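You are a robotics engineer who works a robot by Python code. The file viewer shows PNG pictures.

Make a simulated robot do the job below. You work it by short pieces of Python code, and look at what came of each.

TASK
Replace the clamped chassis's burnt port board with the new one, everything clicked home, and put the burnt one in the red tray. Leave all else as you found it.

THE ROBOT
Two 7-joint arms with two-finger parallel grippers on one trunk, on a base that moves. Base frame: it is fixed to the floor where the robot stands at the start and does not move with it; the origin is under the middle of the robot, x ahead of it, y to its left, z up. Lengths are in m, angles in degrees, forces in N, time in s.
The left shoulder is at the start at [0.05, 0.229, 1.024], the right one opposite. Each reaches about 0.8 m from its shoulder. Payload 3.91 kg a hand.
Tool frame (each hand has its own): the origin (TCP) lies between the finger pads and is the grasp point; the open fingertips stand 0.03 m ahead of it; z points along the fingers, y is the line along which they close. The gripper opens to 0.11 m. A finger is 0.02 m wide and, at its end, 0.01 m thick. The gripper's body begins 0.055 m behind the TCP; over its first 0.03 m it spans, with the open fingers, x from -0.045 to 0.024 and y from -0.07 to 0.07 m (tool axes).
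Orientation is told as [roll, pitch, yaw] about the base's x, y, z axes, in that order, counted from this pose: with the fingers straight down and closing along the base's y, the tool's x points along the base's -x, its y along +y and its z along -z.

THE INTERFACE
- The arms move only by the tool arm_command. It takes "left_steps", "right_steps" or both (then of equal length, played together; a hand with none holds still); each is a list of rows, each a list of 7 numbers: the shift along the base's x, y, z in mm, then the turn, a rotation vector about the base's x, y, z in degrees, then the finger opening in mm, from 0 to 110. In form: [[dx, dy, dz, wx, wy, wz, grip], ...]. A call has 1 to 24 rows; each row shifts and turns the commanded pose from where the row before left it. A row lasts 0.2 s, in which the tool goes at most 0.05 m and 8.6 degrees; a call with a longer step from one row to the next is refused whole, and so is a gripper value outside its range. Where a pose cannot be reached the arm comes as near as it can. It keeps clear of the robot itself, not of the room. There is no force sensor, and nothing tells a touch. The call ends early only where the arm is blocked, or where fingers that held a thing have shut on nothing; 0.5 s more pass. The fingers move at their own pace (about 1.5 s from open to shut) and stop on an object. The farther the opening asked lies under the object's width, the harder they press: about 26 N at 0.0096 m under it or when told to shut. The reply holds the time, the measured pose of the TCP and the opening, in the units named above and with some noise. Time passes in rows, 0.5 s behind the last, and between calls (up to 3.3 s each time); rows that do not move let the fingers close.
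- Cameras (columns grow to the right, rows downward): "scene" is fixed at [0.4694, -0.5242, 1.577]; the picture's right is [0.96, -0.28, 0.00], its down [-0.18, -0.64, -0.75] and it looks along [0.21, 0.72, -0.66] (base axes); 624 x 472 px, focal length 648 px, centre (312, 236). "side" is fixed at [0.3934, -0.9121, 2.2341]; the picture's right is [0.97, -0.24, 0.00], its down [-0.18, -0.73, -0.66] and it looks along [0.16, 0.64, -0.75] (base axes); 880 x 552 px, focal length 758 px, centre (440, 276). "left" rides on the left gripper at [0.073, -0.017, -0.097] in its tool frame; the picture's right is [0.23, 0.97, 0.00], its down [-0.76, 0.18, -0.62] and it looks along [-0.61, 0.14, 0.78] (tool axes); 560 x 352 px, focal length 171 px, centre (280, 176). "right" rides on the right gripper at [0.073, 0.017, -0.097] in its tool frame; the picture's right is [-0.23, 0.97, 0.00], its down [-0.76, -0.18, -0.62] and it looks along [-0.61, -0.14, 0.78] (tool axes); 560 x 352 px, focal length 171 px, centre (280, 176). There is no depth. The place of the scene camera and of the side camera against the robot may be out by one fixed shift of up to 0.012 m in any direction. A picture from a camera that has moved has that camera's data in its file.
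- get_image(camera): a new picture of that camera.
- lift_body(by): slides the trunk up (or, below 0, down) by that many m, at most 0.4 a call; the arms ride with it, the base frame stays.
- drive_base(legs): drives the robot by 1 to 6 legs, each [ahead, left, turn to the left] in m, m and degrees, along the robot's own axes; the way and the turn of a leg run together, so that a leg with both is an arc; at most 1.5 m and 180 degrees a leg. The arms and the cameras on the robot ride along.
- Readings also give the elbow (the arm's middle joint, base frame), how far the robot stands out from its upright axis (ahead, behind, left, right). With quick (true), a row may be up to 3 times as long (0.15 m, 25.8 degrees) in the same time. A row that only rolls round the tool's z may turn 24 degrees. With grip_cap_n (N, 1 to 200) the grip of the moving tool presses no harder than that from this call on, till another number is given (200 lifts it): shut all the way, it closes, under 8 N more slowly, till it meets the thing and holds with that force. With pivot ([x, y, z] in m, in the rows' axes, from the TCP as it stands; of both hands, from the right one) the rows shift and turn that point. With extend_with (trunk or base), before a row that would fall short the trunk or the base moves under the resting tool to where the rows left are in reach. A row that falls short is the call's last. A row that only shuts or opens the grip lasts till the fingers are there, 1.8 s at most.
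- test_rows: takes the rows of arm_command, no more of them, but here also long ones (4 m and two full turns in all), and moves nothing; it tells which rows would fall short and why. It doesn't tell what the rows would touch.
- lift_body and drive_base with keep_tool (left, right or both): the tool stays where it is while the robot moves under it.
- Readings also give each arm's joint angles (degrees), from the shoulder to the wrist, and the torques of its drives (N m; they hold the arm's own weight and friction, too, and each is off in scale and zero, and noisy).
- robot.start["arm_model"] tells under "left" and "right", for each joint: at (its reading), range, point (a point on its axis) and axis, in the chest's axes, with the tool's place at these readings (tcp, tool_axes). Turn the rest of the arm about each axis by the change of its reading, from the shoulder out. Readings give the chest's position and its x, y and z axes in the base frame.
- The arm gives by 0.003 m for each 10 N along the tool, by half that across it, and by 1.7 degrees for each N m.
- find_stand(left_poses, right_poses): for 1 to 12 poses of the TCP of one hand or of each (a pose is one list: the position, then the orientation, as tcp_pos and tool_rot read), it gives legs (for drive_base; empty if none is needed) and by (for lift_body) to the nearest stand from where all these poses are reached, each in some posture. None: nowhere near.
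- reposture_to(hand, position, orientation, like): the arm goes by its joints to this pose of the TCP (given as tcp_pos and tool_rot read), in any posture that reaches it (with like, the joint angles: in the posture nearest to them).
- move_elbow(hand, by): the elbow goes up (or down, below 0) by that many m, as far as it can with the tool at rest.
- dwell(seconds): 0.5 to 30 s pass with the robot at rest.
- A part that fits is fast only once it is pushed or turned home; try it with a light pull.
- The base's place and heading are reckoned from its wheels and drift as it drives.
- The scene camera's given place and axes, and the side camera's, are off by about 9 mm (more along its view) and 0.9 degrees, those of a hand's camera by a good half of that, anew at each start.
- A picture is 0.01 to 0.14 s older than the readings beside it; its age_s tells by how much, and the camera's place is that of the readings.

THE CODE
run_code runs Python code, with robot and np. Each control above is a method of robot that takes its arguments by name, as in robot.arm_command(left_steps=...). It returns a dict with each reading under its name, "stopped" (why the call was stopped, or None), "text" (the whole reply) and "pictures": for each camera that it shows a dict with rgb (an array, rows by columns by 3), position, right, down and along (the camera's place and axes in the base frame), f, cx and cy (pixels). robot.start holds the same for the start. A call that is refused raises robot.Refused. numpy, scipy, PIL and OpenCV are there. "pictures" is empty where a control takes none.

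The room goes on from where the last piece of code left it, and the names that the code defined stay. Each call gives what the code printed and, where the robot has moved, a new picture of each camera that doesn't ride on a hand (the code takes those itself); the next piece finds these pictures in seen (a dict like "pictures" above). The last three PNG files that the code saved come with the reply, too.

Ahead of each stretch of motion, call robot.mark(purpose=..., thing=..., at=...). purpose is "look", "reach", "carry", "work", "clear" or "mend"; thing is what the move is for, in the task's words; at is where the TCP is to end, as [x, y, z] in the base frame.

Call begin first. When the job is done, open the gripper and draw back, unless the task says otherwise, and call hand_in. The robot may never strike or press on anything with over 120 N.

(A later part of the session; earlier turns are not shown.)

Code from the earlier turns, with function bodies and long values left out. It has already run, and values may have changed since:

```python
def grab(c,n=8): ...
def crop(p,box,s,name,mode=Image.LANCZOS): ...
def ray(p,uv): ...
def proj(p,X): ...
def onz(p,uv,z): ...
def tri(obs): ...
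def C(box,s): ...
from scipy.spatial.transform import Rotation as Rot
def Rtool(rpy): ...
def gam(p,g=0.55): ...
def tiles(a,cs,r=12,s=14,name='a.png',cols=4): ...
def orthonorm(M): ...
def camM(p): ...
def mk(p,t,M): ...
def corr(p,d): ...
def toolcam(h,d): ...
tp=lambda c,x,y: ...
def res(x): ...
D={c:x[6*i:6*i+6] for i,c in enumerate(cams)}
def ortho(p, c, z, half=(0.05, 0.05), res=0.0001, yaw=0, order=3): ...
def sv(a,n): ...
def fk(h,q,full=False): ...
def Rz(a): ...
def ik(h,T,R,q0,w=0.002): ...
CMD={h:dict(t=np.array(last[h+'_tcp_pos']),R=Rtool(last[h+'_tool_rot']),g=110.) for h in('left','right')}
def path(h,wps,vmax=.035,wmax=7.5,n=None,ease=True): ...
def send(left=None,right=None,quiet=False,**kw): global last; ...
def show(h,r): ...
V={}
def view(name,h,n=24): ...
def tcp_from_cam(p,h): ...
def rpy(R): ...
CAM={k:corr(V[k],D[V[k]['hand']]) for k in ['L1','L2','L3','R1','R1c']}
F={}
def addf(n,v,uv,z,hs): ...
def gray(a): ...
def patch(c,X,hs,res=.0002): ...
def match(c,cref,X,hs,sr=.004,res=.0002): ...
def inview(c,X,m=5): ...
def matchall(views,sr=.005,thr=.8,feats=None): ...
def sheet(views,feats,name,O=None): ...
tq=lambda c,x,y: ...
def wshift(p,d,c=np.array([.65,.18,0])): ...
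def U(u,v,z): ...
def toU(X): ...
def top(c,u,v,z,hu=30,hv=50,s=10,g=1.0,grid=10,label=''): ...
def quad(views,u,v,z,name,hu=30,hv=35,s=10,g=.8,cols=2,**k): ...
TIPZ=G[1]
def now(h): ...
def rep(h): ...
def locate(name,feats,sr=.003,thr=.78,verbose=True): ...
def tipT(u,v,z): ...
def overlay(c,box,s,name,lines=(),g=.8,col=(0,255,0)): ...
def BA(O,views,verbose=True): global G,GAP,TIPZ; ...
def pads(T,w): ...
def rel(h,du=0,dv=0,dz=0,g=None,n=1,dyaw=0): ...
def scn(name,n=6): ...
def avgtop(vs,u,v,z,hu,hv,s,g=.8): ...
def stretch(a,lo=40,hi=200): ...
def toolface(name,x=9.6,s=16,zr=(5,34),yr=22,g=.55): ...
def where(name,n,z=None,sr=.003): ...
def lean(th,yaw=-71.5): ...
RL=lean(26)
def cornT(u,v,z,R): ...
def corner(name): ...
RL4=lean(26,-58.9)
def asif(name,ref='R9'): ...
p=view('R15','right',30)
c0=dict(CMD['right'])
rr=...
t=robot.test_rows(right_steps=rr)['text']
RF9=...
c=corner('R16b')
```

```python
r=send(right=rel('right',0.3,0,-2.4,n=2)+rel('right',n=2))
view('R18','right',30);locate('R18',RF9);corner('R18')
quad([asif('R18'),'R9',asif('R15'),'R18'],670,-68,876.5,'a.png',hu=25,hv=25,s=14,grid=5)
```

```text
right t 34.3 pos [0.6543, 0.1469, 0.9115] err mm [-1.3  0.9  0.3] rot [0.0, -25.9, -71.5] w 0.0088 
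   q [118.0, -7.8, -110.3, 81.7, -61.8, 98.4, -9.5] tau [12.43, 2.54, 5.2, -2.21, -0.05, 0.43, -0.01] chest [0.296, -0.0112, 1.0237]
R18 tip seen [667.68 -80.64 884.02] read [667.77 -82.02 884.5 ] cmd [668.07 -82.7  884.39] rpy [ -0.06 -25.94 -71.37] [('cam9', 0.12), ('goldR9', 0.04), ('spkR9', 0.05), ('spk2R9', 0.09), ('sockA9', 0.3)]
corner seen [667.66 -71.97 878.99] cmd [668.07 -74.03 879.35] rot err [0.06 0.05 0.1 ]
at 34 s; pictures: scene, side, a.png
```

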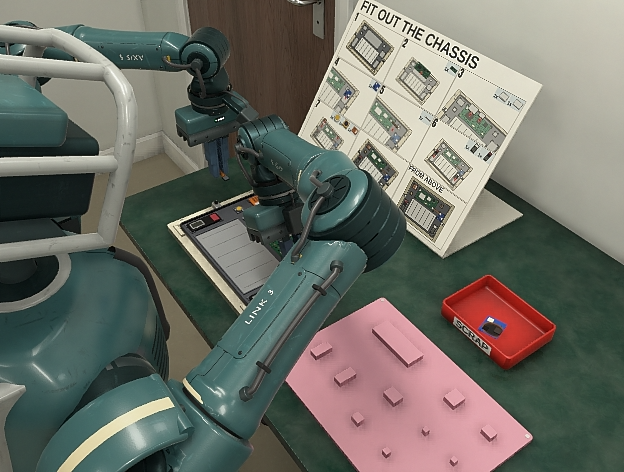

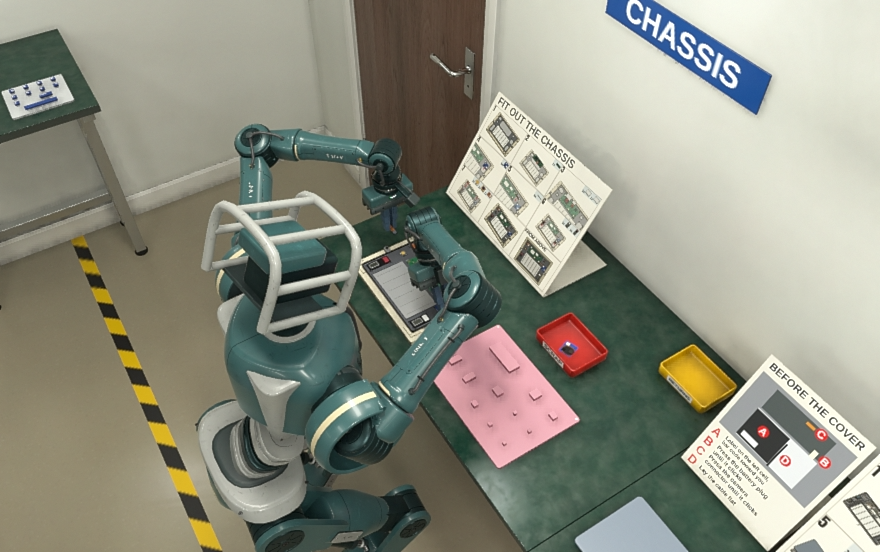

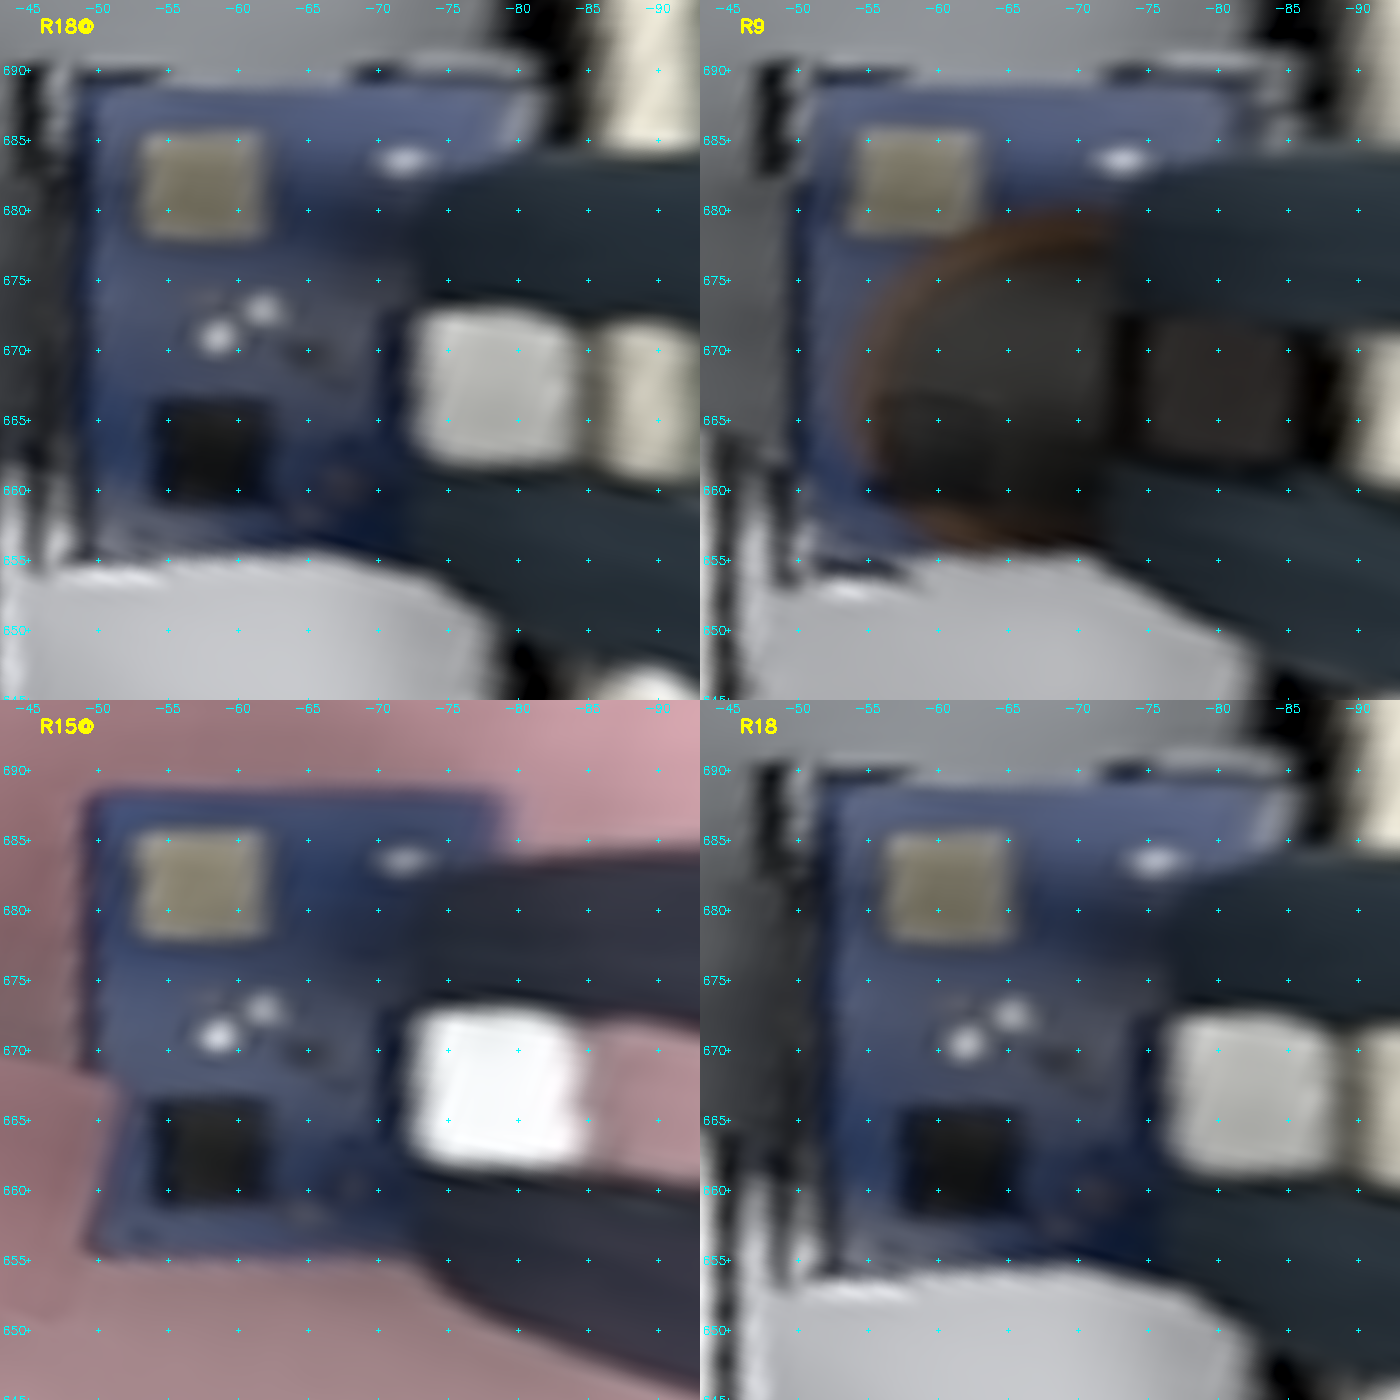

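```python
r=send(right=rel('right',0.1,-0.2,-3.4,n=3)+rel('right',n=1))
view('R19','right',30);locate('R19',RF9);corner('R19')
F['bsock9']=[U(682,-58,877.1),.006,'R9'];F['bspot9']=[U(683.7,-72.6,876.8),.003,'R9']
def bstate(n):print(n,[where(n,k) for k in['bsock9','bspot9']])
bstate('R9');bstate('R19');bstate(asif('R19'));bstate(asif('R18'))
quad([asif('R19'),'R9',asif('R15'),'R19'],670,-68,876.5,'a.png',hu=25,hv=25,s=14,grid=5)
```

```text
right t 35.2 pos [0.6554, 0.1456, 0.9101] err mm [-0.4 -0.2  2.3] rot [-0.1, -25.9, -71.5] w 0.0088 
   q [117.8, -7.6, -110.4, 81.9, -62.0, 98.2, -9.5] tau [11.62, 3.56, 4.18, -2.78, -0.33, 0.59, 0.0] chest [0.2958, -0.0111, 1.0237]
R19 tip seen [667.91 -81.66 882.73] read [666.89 -82.51 883.29] cmd [668.17 -82.9  880.99] rpy [ -0.18 -25.83 -71.39] [('cam9', 0.12), ('goldR9', 0.04), ('spkR9', 0.04), ('spk2R9', 0.07), ('sockA9', 0.2)]
corner seen [667.89 -72.98 877.72] cmd [668.17 -74.23 875.95] rot err [0.17 0.16 0.03]
R9 [(array([681.99, -58.  , 877.1 ]), 1.0), (array([683.7, -72.6, 876.8]), 1.0)]
R19 [(array([681.89, -59.65, 877.1 ]), 0.93), (array([683.78, -74.28, 876.8 ]), 0.99)]
R19@ [(array([681.79, -56.9 , 877.1 ]), 0.93), (array([683.65, -71.49, 876.8 ]), 0.99)]
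R18@ [(array([681.8 , -56.91, 877.1 ]), 0.93), (array([683.65, -71.44, 876.8 ]), 0.99)]
at 35 s; pictures: scene, side, a.png
```

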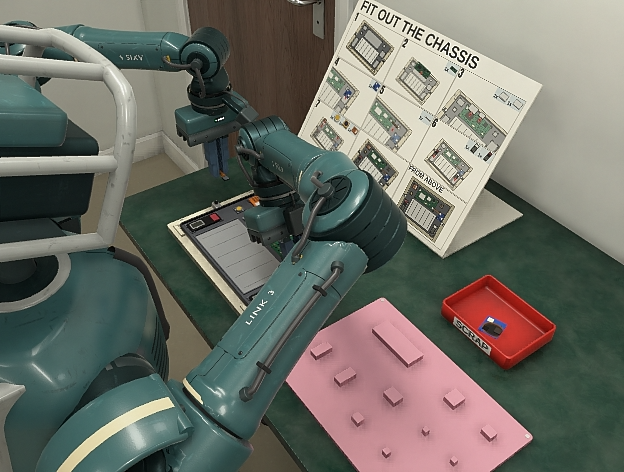

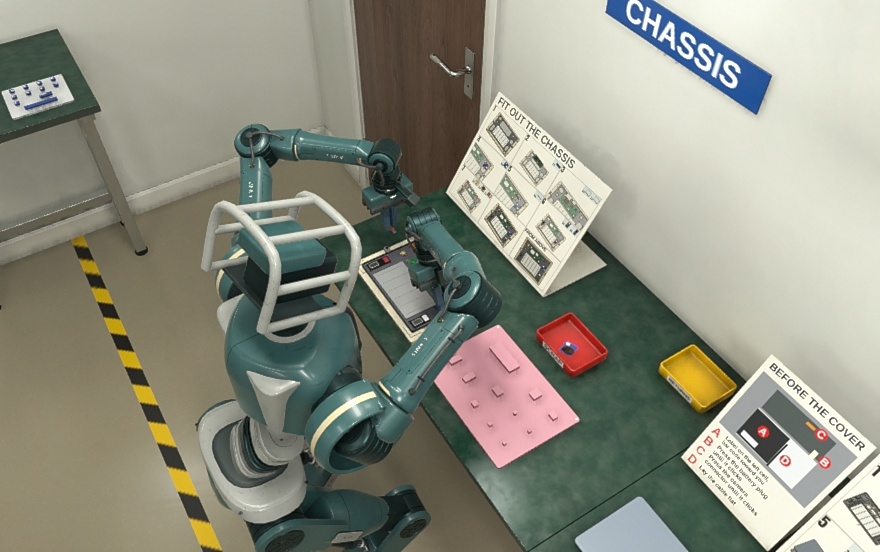

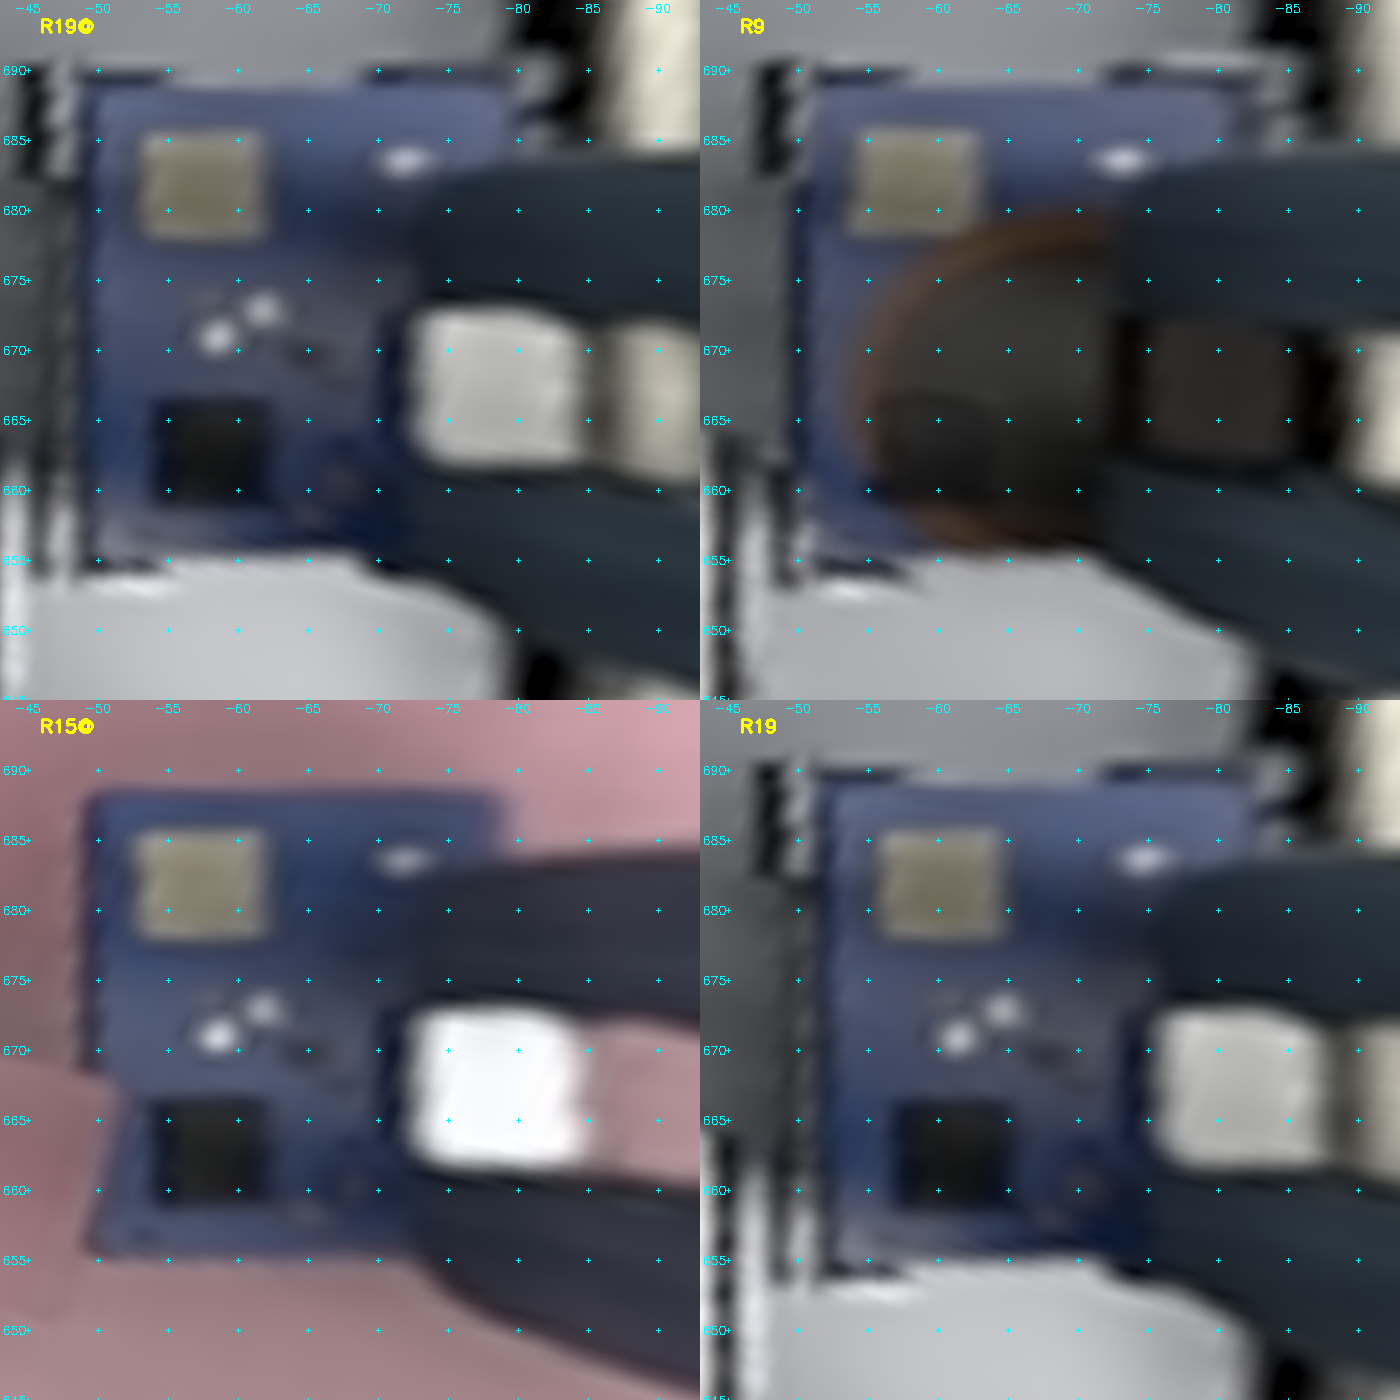

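```python
robot.mark(purpose="work",thing="new port board",at=list(map(float,cornT(667.8,-72.7,876.5,RL))))
r=send(right=rel('right',0,0.6,-2.6,n=3))
view('R20','right',30);locate('R20',RF9);corner('R20')
bstate('R20');bstate(asif('R20'))
quad([asif('R20'),'R9','R19','R20'],670,-68,876.5,'a.png',hu=25,hv=25,s=14,grid=5)
```

```text
right t 36.0 pos [0.6545, 0.1455, 0.9078] err mm [-1.1 -0.9  2.6] rot [0.1, -25.9, -71.6] w 0.0089 
   q [117.7, -7.7, -110.5, 81.9, -62.1, 98.2, -9.3] tau [9.51, 2.22, 3.09, -2.21, -0.22, -0.21, 0.0] chest [0.2958, -0.0112, 1.0238]
R20 tip seen [667.91 -81.14 881.83] read [667.13 -81.11 882.79] cmd [668.17 -82.3  878.39] rpy [  0.05 -25.91 -71.48] [('cam9', 0.08), ('goldR9', 0.1), ('spkR9', 0.03), ('spk2R9', 0.07), ('sockA9', 0.28)]
corner seen [667.91 -72.46 876.8 ] cmd [668.17 -73.63 873.35] rot err [ 0.09 -0.05  0.04]
R20 [(array([681.85, -57.92, 877.1 ]), 0.93), (array([683.77, -72.48, 876.8 ]), 0.99)]
R20@ [(array([681.75, -56.8 , 877.1 ]), 0.93), (array([683.66, -71.42, 876.8 ]), 0.99)]
at 36 s; pictures: scene, side, a.png
```

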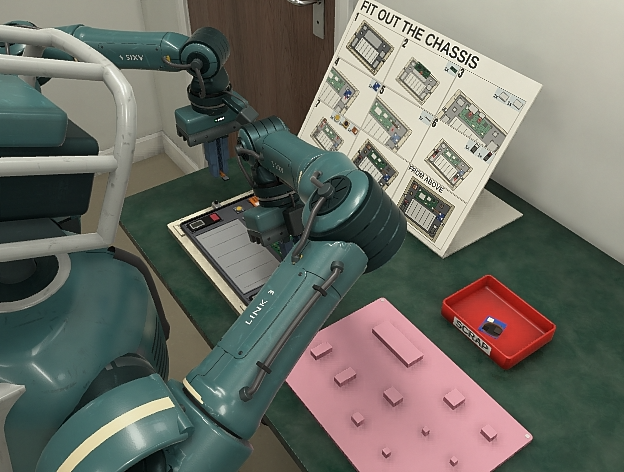

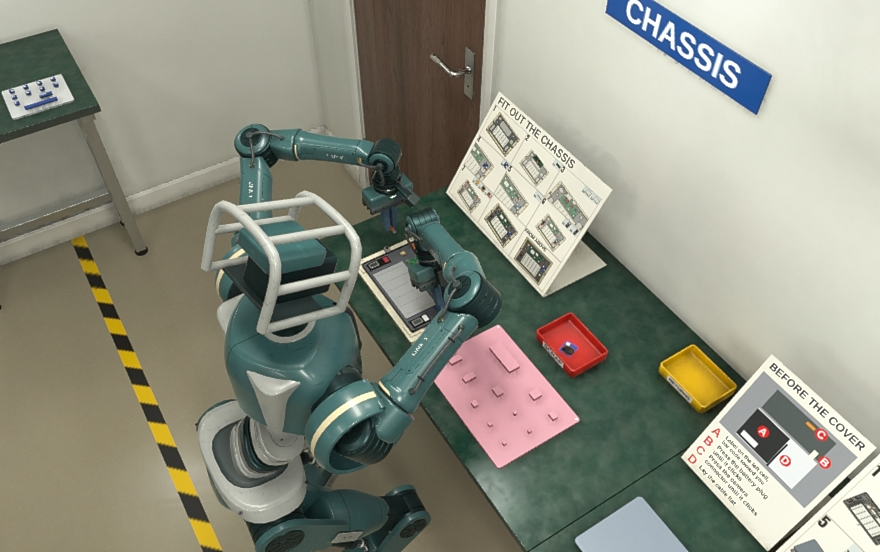

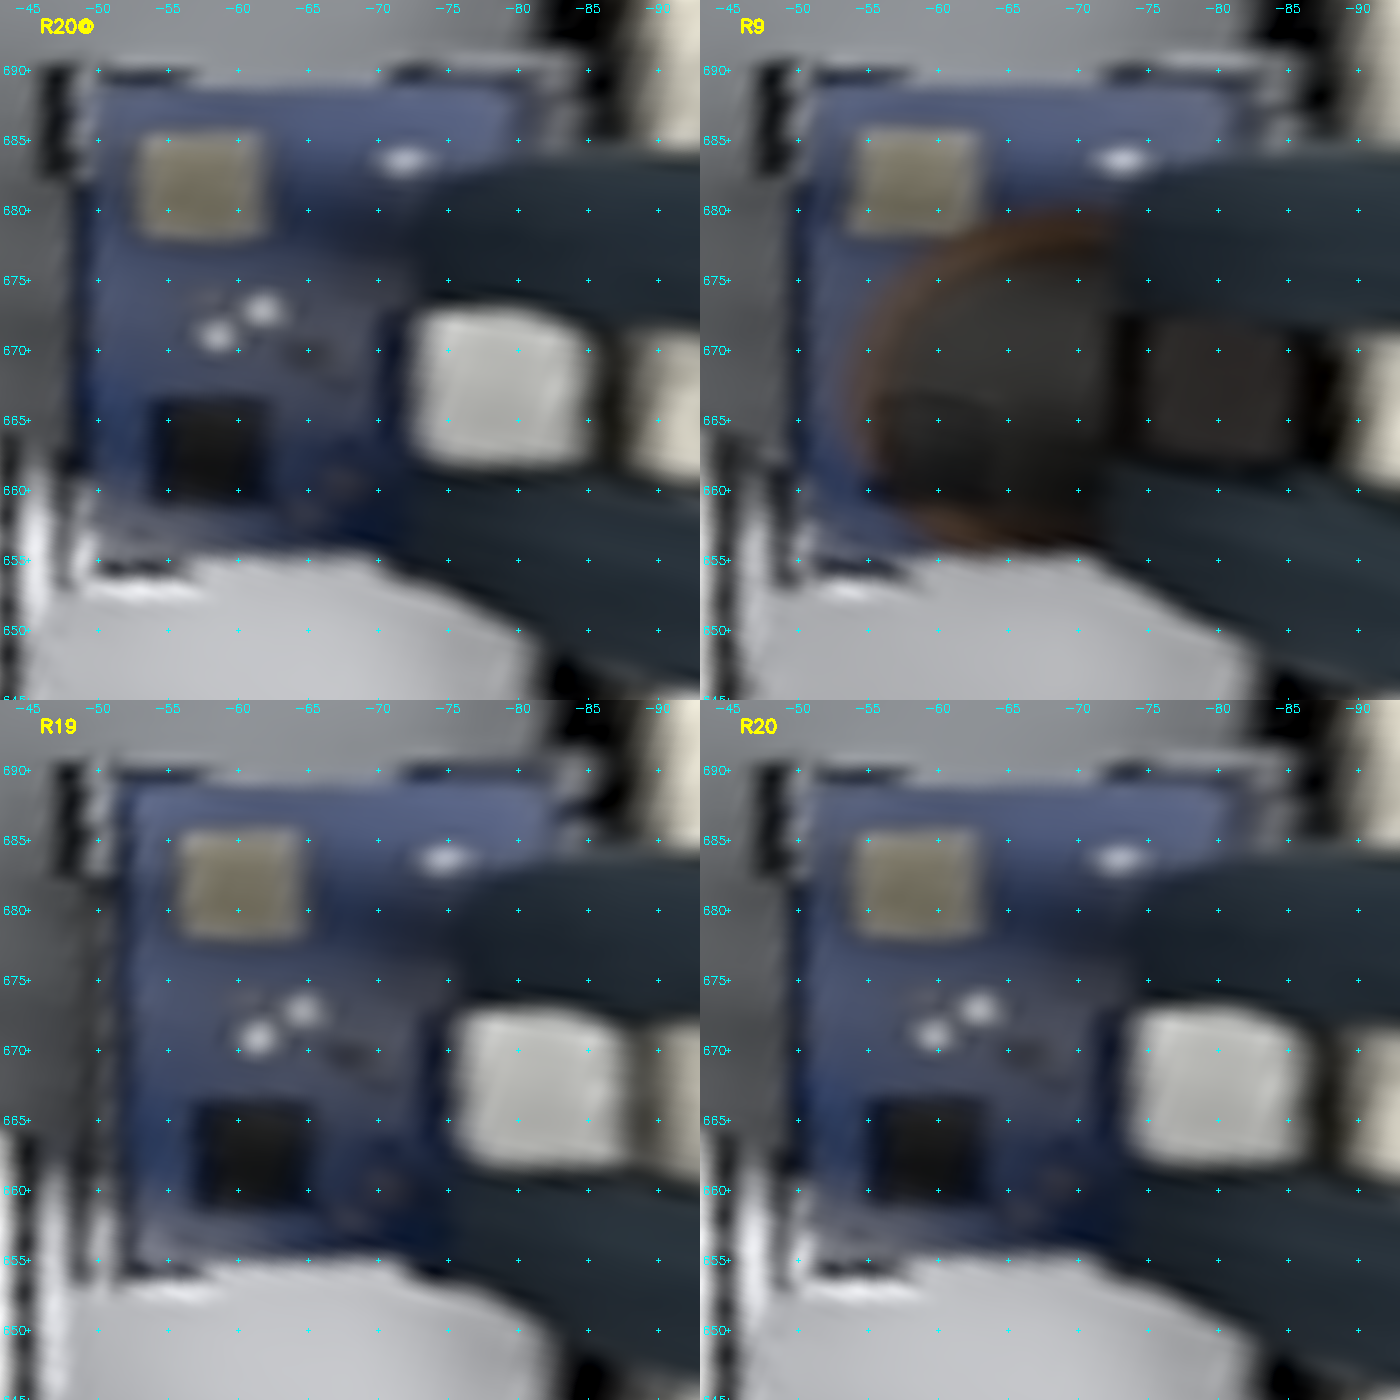

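```python
r=send(right=rel('right',0,0,-2.0,n=2))
view('R21','right',20);locate('R21',RF9);corner('R21');bstate('R21')
r=send(right=rel('right',0,0.2,4.6,n=3),grip_cap_n=1.2)
view('R22','right',20);locate('R22',RF9);corner('R22');bstate('R22');bstate(asif('R22'));print(r['left_gripper_width'])
```

```text
right t 36.5 pos [0.6545, 0.1455, 0.9078] err mm [-1.1 -0.9  4.6] rot [0.1, -26.0, -71.7] w 0.0088 
   q [117.7, -7.8, -110.5, 81.7, -62.1, 98.2, -9.4] tau [8.99, 1.71, 3.11, -1.94, -0.13, -0.4, -0.03] chest [0.2955, -0.0115, 1.0238]
R21 tip seen [667.91 -81.11 881.83] read [667.21 -81.12 882.73] cmd [668.17 -82.3  876.39] rpy [  0.08 -25.98 -71.5 ] [('cam9', 0.07), ('goldR9', 0.1), ('spkR9', 0.05), ('spk2R9', 0.06), ('sockA9', 0.33)]
corner seen [667.91 -72.44 876.8 ] cmd [668.17 -73.63 871.35] rot err [ 0.02 -0.08  0.04]
R21 [(array([681.86, -57.9 , 877.1 ]), 0.93), (array([683.77, -72.46, 876.8 ]), 0.99)]
right t 37.3 pos [0.6545, 0.1455, 0.9078] err mm [-1.  -1.1 -0. ] rot [0.0, -26.0, -71.7] w 0.0088 
   q [117.8, -7.8, -110.4, 81.8, -62.0, 98.3, -9.3] tau [12.75, 2.49, 5.41, -1.87, 0.24, 0.3, -0.02] chest [0.2962, -0.0112, 1.0235]
R22 tip seen [667.89 -81.19 881.73] read [667.41 -81.16 882.55] cmd [668.17 -82.1  880.99] rpy [ -0.12 -26.01 -71.52] [('cam9', 0.09), ('goldR9', 0.07), ('spkR9', 0.02), ('spk2R9', 0.03), ('sockA9', 0.2)]
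corner seen [667.89 -72.52 876.69] cmd [668.17 -73.43 875.95] rot err [-0.01  0.11 -0.07]
R22 [(array([681.85, -57.82, 877.1 ]), 0.93), (array([683.76, -72.32, 876.8 ]), 0.99)]
R22@ [(array([681.74, -56.83, 877.1 ]), 0.93), (array([683.66, -71.4 , 876.8 ]), 1.0)]
0.0059
at 37 s; pictures: scene, side
```

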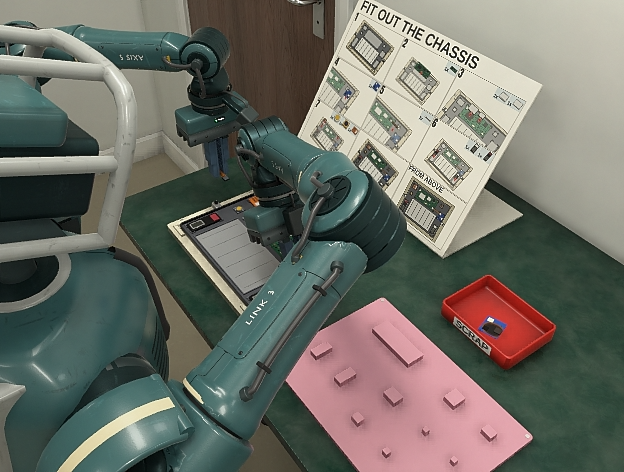

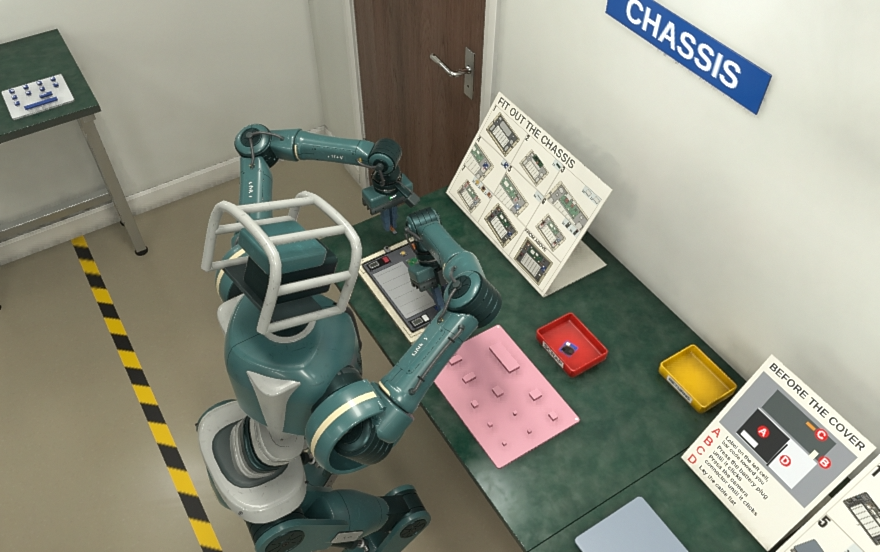

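```python
r=send(right=rel('right',0,0,1.0,n=2))
view('R23','right',20);locate('R23',RF9);corner('R23');bstate('R23');bstate(asif('R23'))
```

```text
right t 37.8 pos [0.6545, 0.1455, 0.9078] err mm [-1.  -1.1 -1. ] rot [-0.1, -26.1, -71.5] w 0.0088 
   q [117.8, -7.7, -110.4, 81.9, -62.0, 98.3, -9.4] tau [13.38, 3.91, 5.58, -2.29, -0.03, 0.63, 0.02] chest [0.2962, -0.0111, 1.0236]
R23 tip seen [667.9  -81.22 881.7 ] read [667.42 -81.2  882.56] cmd [668.17 -82.1  881.99] rpy [ -0.18 -25.96 -71.43] [('cam9', 0.08), ('goldR9', 0.08), ('spkR9', 0.05), ('spk2R9', 0.02), ('sockA9', 0.19)]
corner seen [667.89 -72.55 876.67] cmd [668.17 -73.43 876.95] rot err [ 0.04  0.17 -0.01]
R23 [(array([681.85, -57.79, 877.1 ]), 0.93), (array([683.74, -72.3 , 876.8 ]), 0.99)]
R23@ [(array([681.75, -56.81, 877.1 ]), 0.93), (array([683.65, -71.42, 876.8 ]), 1.0)]
at 38 s; pictures: scene, side
```

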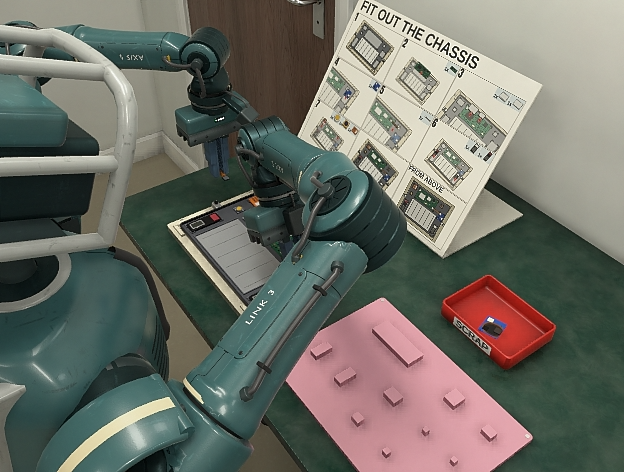

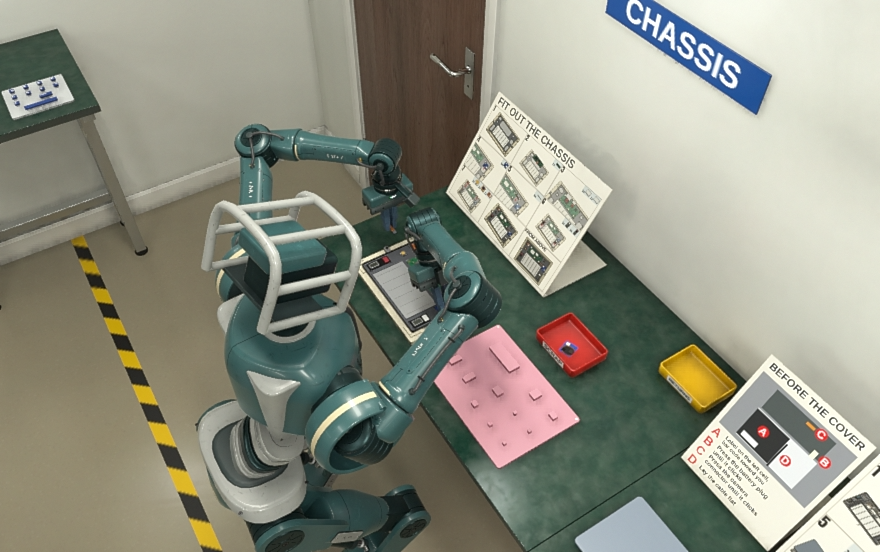

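```python
r=send(right=rel('right',0,0,0.7,n=2))
view('R24','right',20);locate('R24',RF9);corner('R24');bstate('R24');bstate(asif('R24'))
```

```text
right t 38.3 pos [0.6545, 0.1455, 0.9078] err mm [-1.  -1.1 -1.7] rot [0.1, -25.9, -71.6] w 0.0088 
   q [117.8, -7.7, -110.4, 81.9, -62.1, 98.2, -9.4] tau [13.4, 4.06, 5.61, -2.79, -0.07, 0.77, 0.01] chest [0.2962, -0.0111, 1.0236]
R24 tip seen [667.91 -81.24 881.72] read [667.5  -81.14 882.56] cmd [668.17 -82.1  882.69] rpy [ -0.17 -25.92 -71.4 ] [('cam9', 0.09), ('goldR9', 0.07), ('spkR9', 0.05), ('spk2R9', 0.02), ('sockA9', 0.18)]
corner seen [667.89 -72.56 876.69] cmd [668.17 -73.43 877.65] rot err [0.08 0.16 0.02]
R24 [(array([681.8 , -57.83, 877.1 ]), 0.93), (array([683.76, -72.3 , 876.8 ]), 0.99)]
R24@ [(array([681.72, -56.8 , 877.1 ]), 0.93), (array([683.66, -71.37, 876.8 ]), 0.99)]
at 38 s; pictures: scene, side
```

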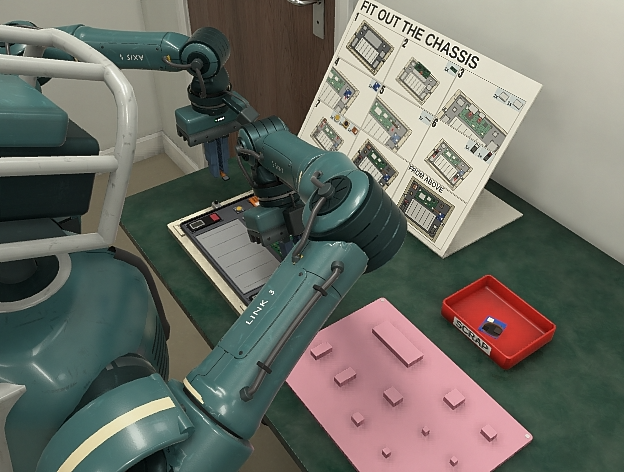

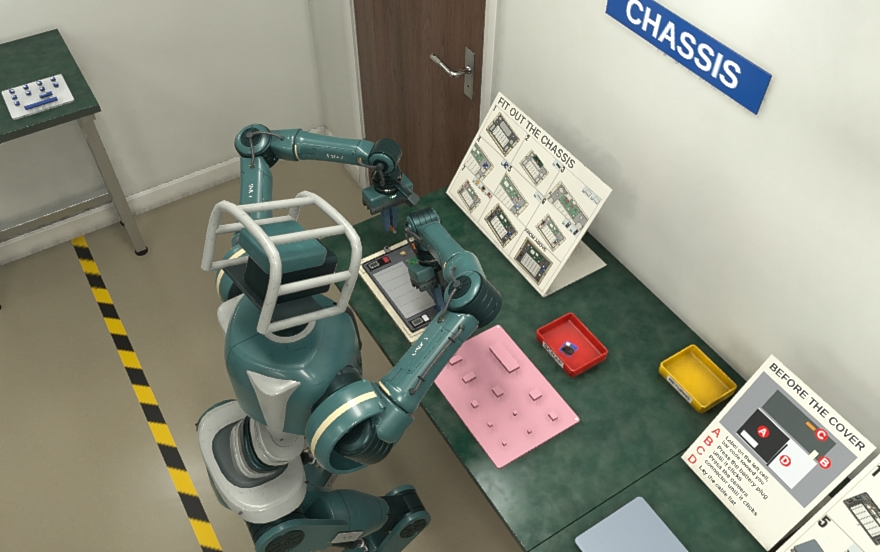

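```python
robot.mark(purpose="clear",thing="new port board",at=list(map(float,CMD['right']['t'])))
r=send(right=rel('right',g=18))
view('R25','right',20);locate('R25',RF9);corner('R25');bstate('R25')
quad(['R8','R25'],670,-68,876.5,'a.png',hu=25,hv=25,s=14,grid=5)
```

```text
right t 38.9 pos [0.6542, 0.1472, 0.9108] err mm [-1.3  0.6  1.3] rot [0.1, -25.9, -71.6] w 0.0181 
   q [117.9, -7.6, -110.2, 82.2, -61.9, 98.3, -9.2] tau [12.48, 3.1, 5.07, -2.65, -0.09, 0.46, -0.02] chest [0.2961, -0.0112, 1.0237]
R25 tip seen [666.44 -81.53 883.08] read [665.76 -83.09 883.39] cmd [668.17 -82.1  882.69] rpy [ -0.12 -25.93 -71.43] [('cam9', 0.1), ('goldR9', 0.05), ('spkR9', 0.05), ('spk2R9', 0.06), ('sockA9', 0.22)]
corner seen [666.43 -72.86 878.05] cmd [668.17 -73.43 877.65] rot err [0.07 0.11 0.02]
R25 [(array([681.69, -57.84, 877.1 ]), 0.63), (array([683.7 , -72.29, 876.8 ]), 0.96)]
at 39 s; pictures: scene, side, a.png
```

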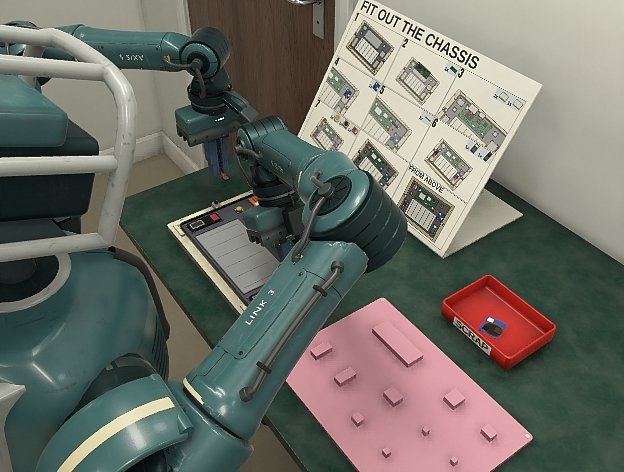

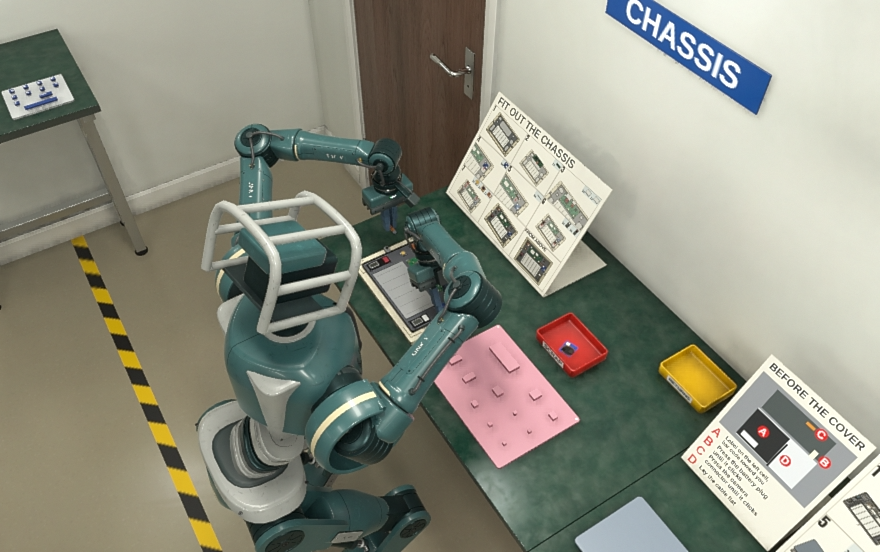

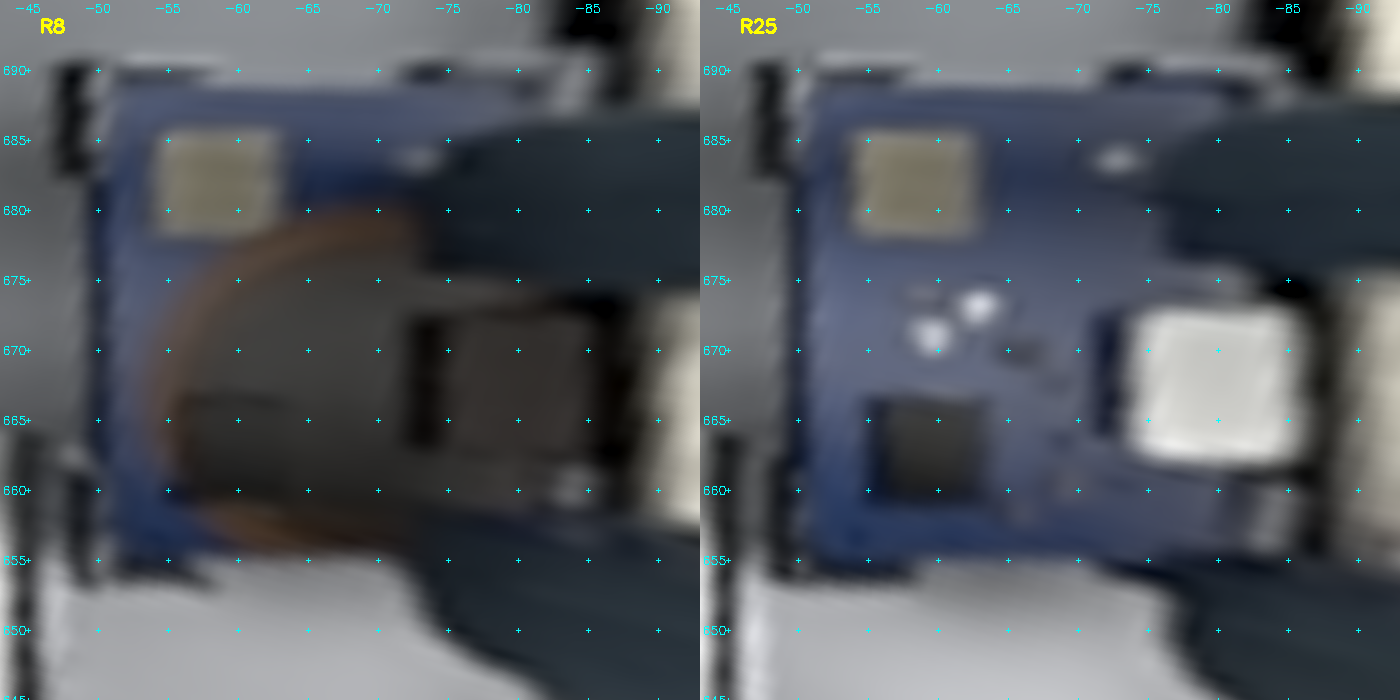

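```python
FT=V['L5']['T'];print(toU(FT[0]+FT[1]@[0,0,TIPZ*1e-3]),rpy(FT[1]))
rr=path('right',[(cornT(667,-76,902,RL),RL,None),(tipT(660,-190,955),[0,0,-40],110),(tipT(647,-293,975),[0,0,18.5],110)])
lr=path('left',[(tipT(680,-15,908),None,None),(tipT(681.2,-33.5,898),None,None),(tipT(681.2,-33.5,885),None,None)],vmax=.03)
z=[[0,0,0,0,0,0,0.]]
lr=z*(len(rr)+1-len(lr))+lr+z;rr+=[[0,0,0,0,0,0,110.]]*2
t=robot.test_rows(left_steps=lr,right_steps=rr)['text'];print(len(rr),t)
a=dict(CMD['left']);b=dict(CMD['right'])
for l,w in zip(lr,rr):
    a['t']=a['t']+np.array(l[:3])/1e3;b['t']=b['t']+np.array(w[:3])/1e3;b['R']=Rot.from_rotvec(np.radians(w[3:6])).as_matrix()@b['R']
    print(round(toU(a['t']+a['R']@[.1,0,-.1])[1]-max(toU(b['t']+b['R']@q)[1] for q in([.1,.02,-.1],[0.03,.08,-.07],[.05,0,-.19]))),end=' ')
if 'every row' in t:
    robot.mark(purpose="carry",thing="flex cable for the new port board",at=list(map(float,FT[0])))
    r=send(left=lr,right=rr,grip_cap_n=12)
    for n in ['lens','gold','spk','spk2','clamp','scr1','chip']:F[n+'5']=[F[n][0].copy(),F[n][1],'L5']
    LF5=[n+'5' for n in ['lens','gold','spk','spk2','clamp','scr1']]
    view('L8','left',30);locate('L8',LF5)
    for n in ['lens','spk','spk2','clamp']:F[n+'1']=[F[n][0].copy(),F[n][1],'R1']
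    RF1=[n+'1' for n in ['lens','spk','spk2','clamp']]
    view('R26','right',24);locate('R26',RF1)
    crop(gam(V['L8'],.8),(225,70,345,190),9,'a.png');crop(gam(V['R26'],.8),(435,55,560,160),9,'b.png')
```

```text
[681.8715 -34.3983 875.3822] [ -0.0211   0.0289 108.313 ]
17 every row is in reach
22 42 68 96 126 158 186 190 181 163 145 128 113 100 81 80 80 left t 42.5 pos [0.6583, 0.1832, 0.9133] err mm [ 1.7 -1.2 -1.6] rot [0.1, 0.0, 108.4] w 0.0059 
   q [118.3, 24.8, -108.5, 105.4, -66.4, 78.4, -17.0] tau [17.0, 1.06, 3.2, -1.56, 0.05, 0.06, 0.05] chest [0.2957, -0.0108, 1.0233]
right t 42.5 pos [0.7051, -0.0754, 1.0051] err mm [-1.4 -2.8  0.2] rot [0.2, 0.1, 18.4] w 0.11 
   q [116.2, 50.9, -87.2, 115.1, -64.6, 103.2, -111.4] tau [10.76, -2.36, 5.51, -2.17, 0.0, 0.01, 0.04] chest [0.2957, -0.0108, 1.0233]
L8 tip seen [683.12 -34.96 883.2 ] read [682.86 -34.55 882.37] cmd [681.2 -33.5 885. ] rpy [  0.02  -0.1  108.25] [('lens5', 0.24), ('gold5', 0.08), ('spk5', 0.07), ('spk25', 0.08), ('clamp5', 0.1), ('scr15', 0.2)]
R26 tip seen [ 645.31 -293.86  976.16] read [ 645.75 -293.36  975.45] cmd [ 647. -293.  975.] rpy [ 0.31  0.09 18.45] [('lens1', 0.07), ('spk1', 0.19), ('spk21', 0.79), ('clamp1', 0.16)]
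at 43 s; pictures: scene, side, a.png, b.png
```

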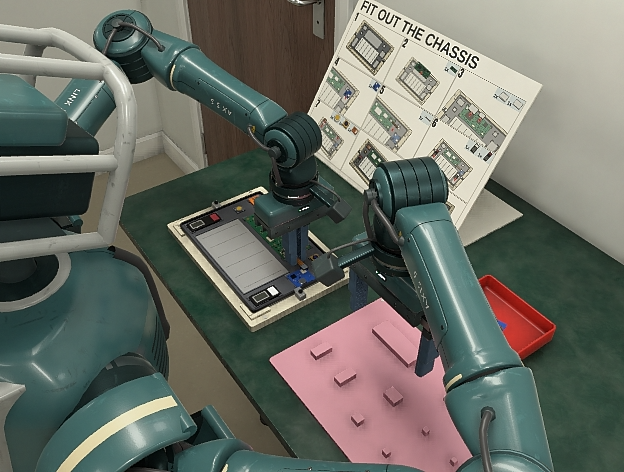

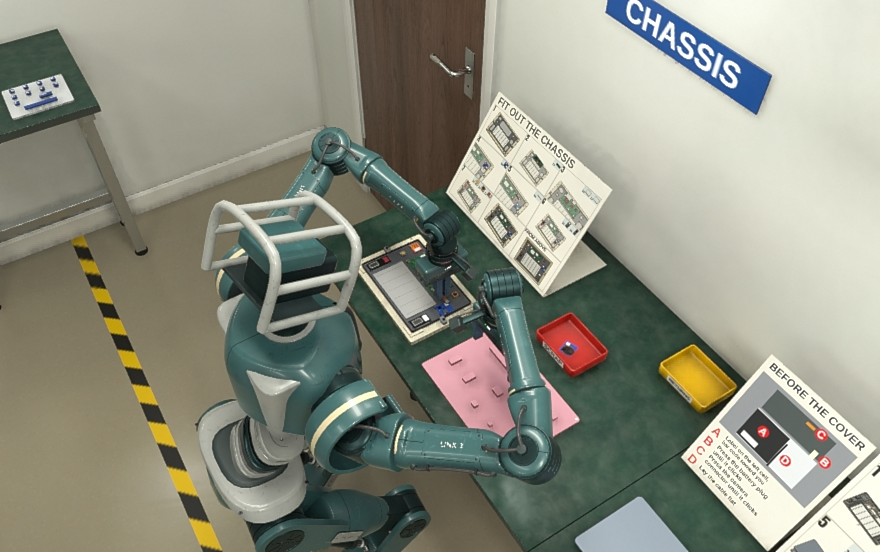

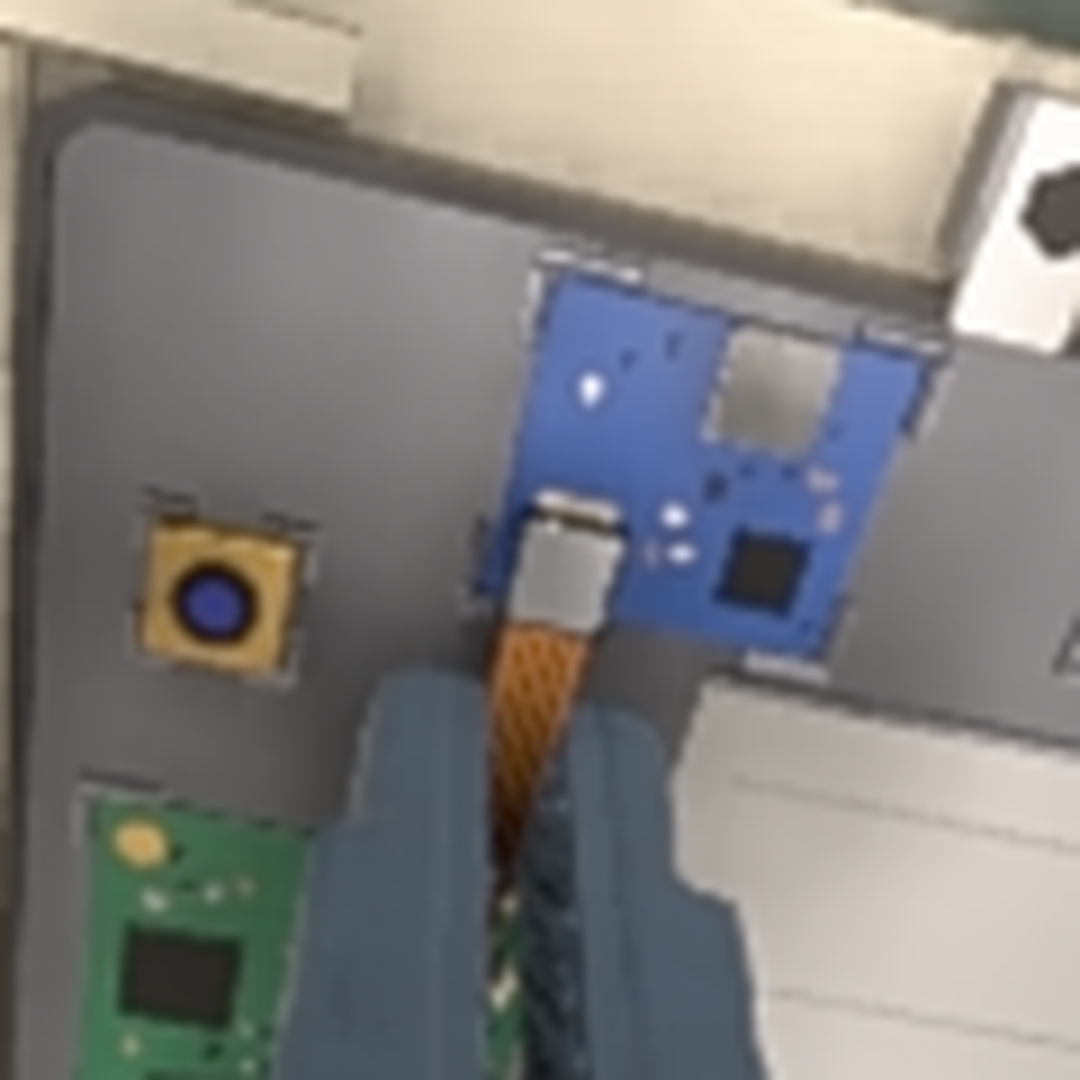

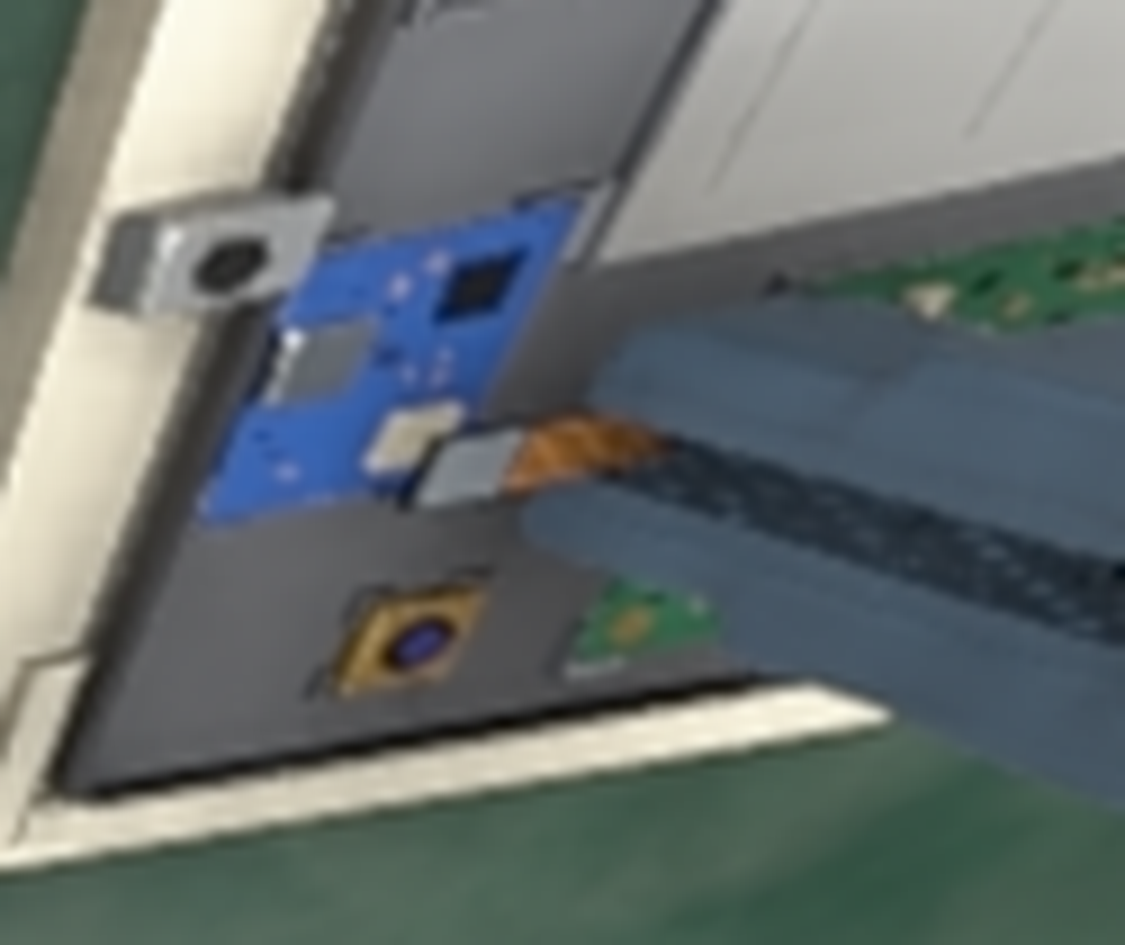

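```python
F['plugB5']=[F['plugB'][0].copy(),.0052,'L5'];F['plugB1']=[F['plugB'][0].copy(),.0055,'R1']
def fstate(n):
    print(n,'plug',where(n,'plugB5'),'in hand',where(asif(n,'L5'),'plugB5'),'ref',np.round(toU(F['plugB5'][0]),2))
fstate('L8')
r=send(left=rel('left',-0.9,0.2,-3)+rel('left',0,0,-2.8,n=2)+rel('left'))
view('L9','left',30);locate('L9',LF5);fstate('L9')
```

```text
L8 plug (array([681.81, -55.54, 879.38]), 0.93) in hand (array([681.8 , -58.23, 879.38]), 0.96) ref [681.8  -58.21 879.38]
left t 43.4 pos [0.6575, 0.1826, 0.9089] err mm [ 1.8 -1.7 -0.2] rot [0.1, 0.0, 108.4] w 0.0059 
   q [118.0, 24.8, -108.8, 105.9, -66.9, 77.9, -16.6] tau [16.65, 1.14, 3.27, -1.8, 0.08, 0.03, -0.11] chest [0.2956, -0.0107, 1.0233]
L9 tip seen [681.53 -35.28 878.64] read [682.19 -34.04 878.05] cmd [680.3 -33.3 879.2] rpy [  0.13  -0.05 108.32] [('lens5', 0.12), ('gold5', 0.12), ('spk5', 0.08), ('spk25', 0.11), ('clamp5', 0.09), ('scr15', 0.17)]
L9 plug (array([681.04, -57.75, 879.38]), 0.96) in hand (array([681.87, -58.22, 879.38]), 0.96) ref [681.8  -58.21 879.38]
at 43 s; pictures: scene, side
```

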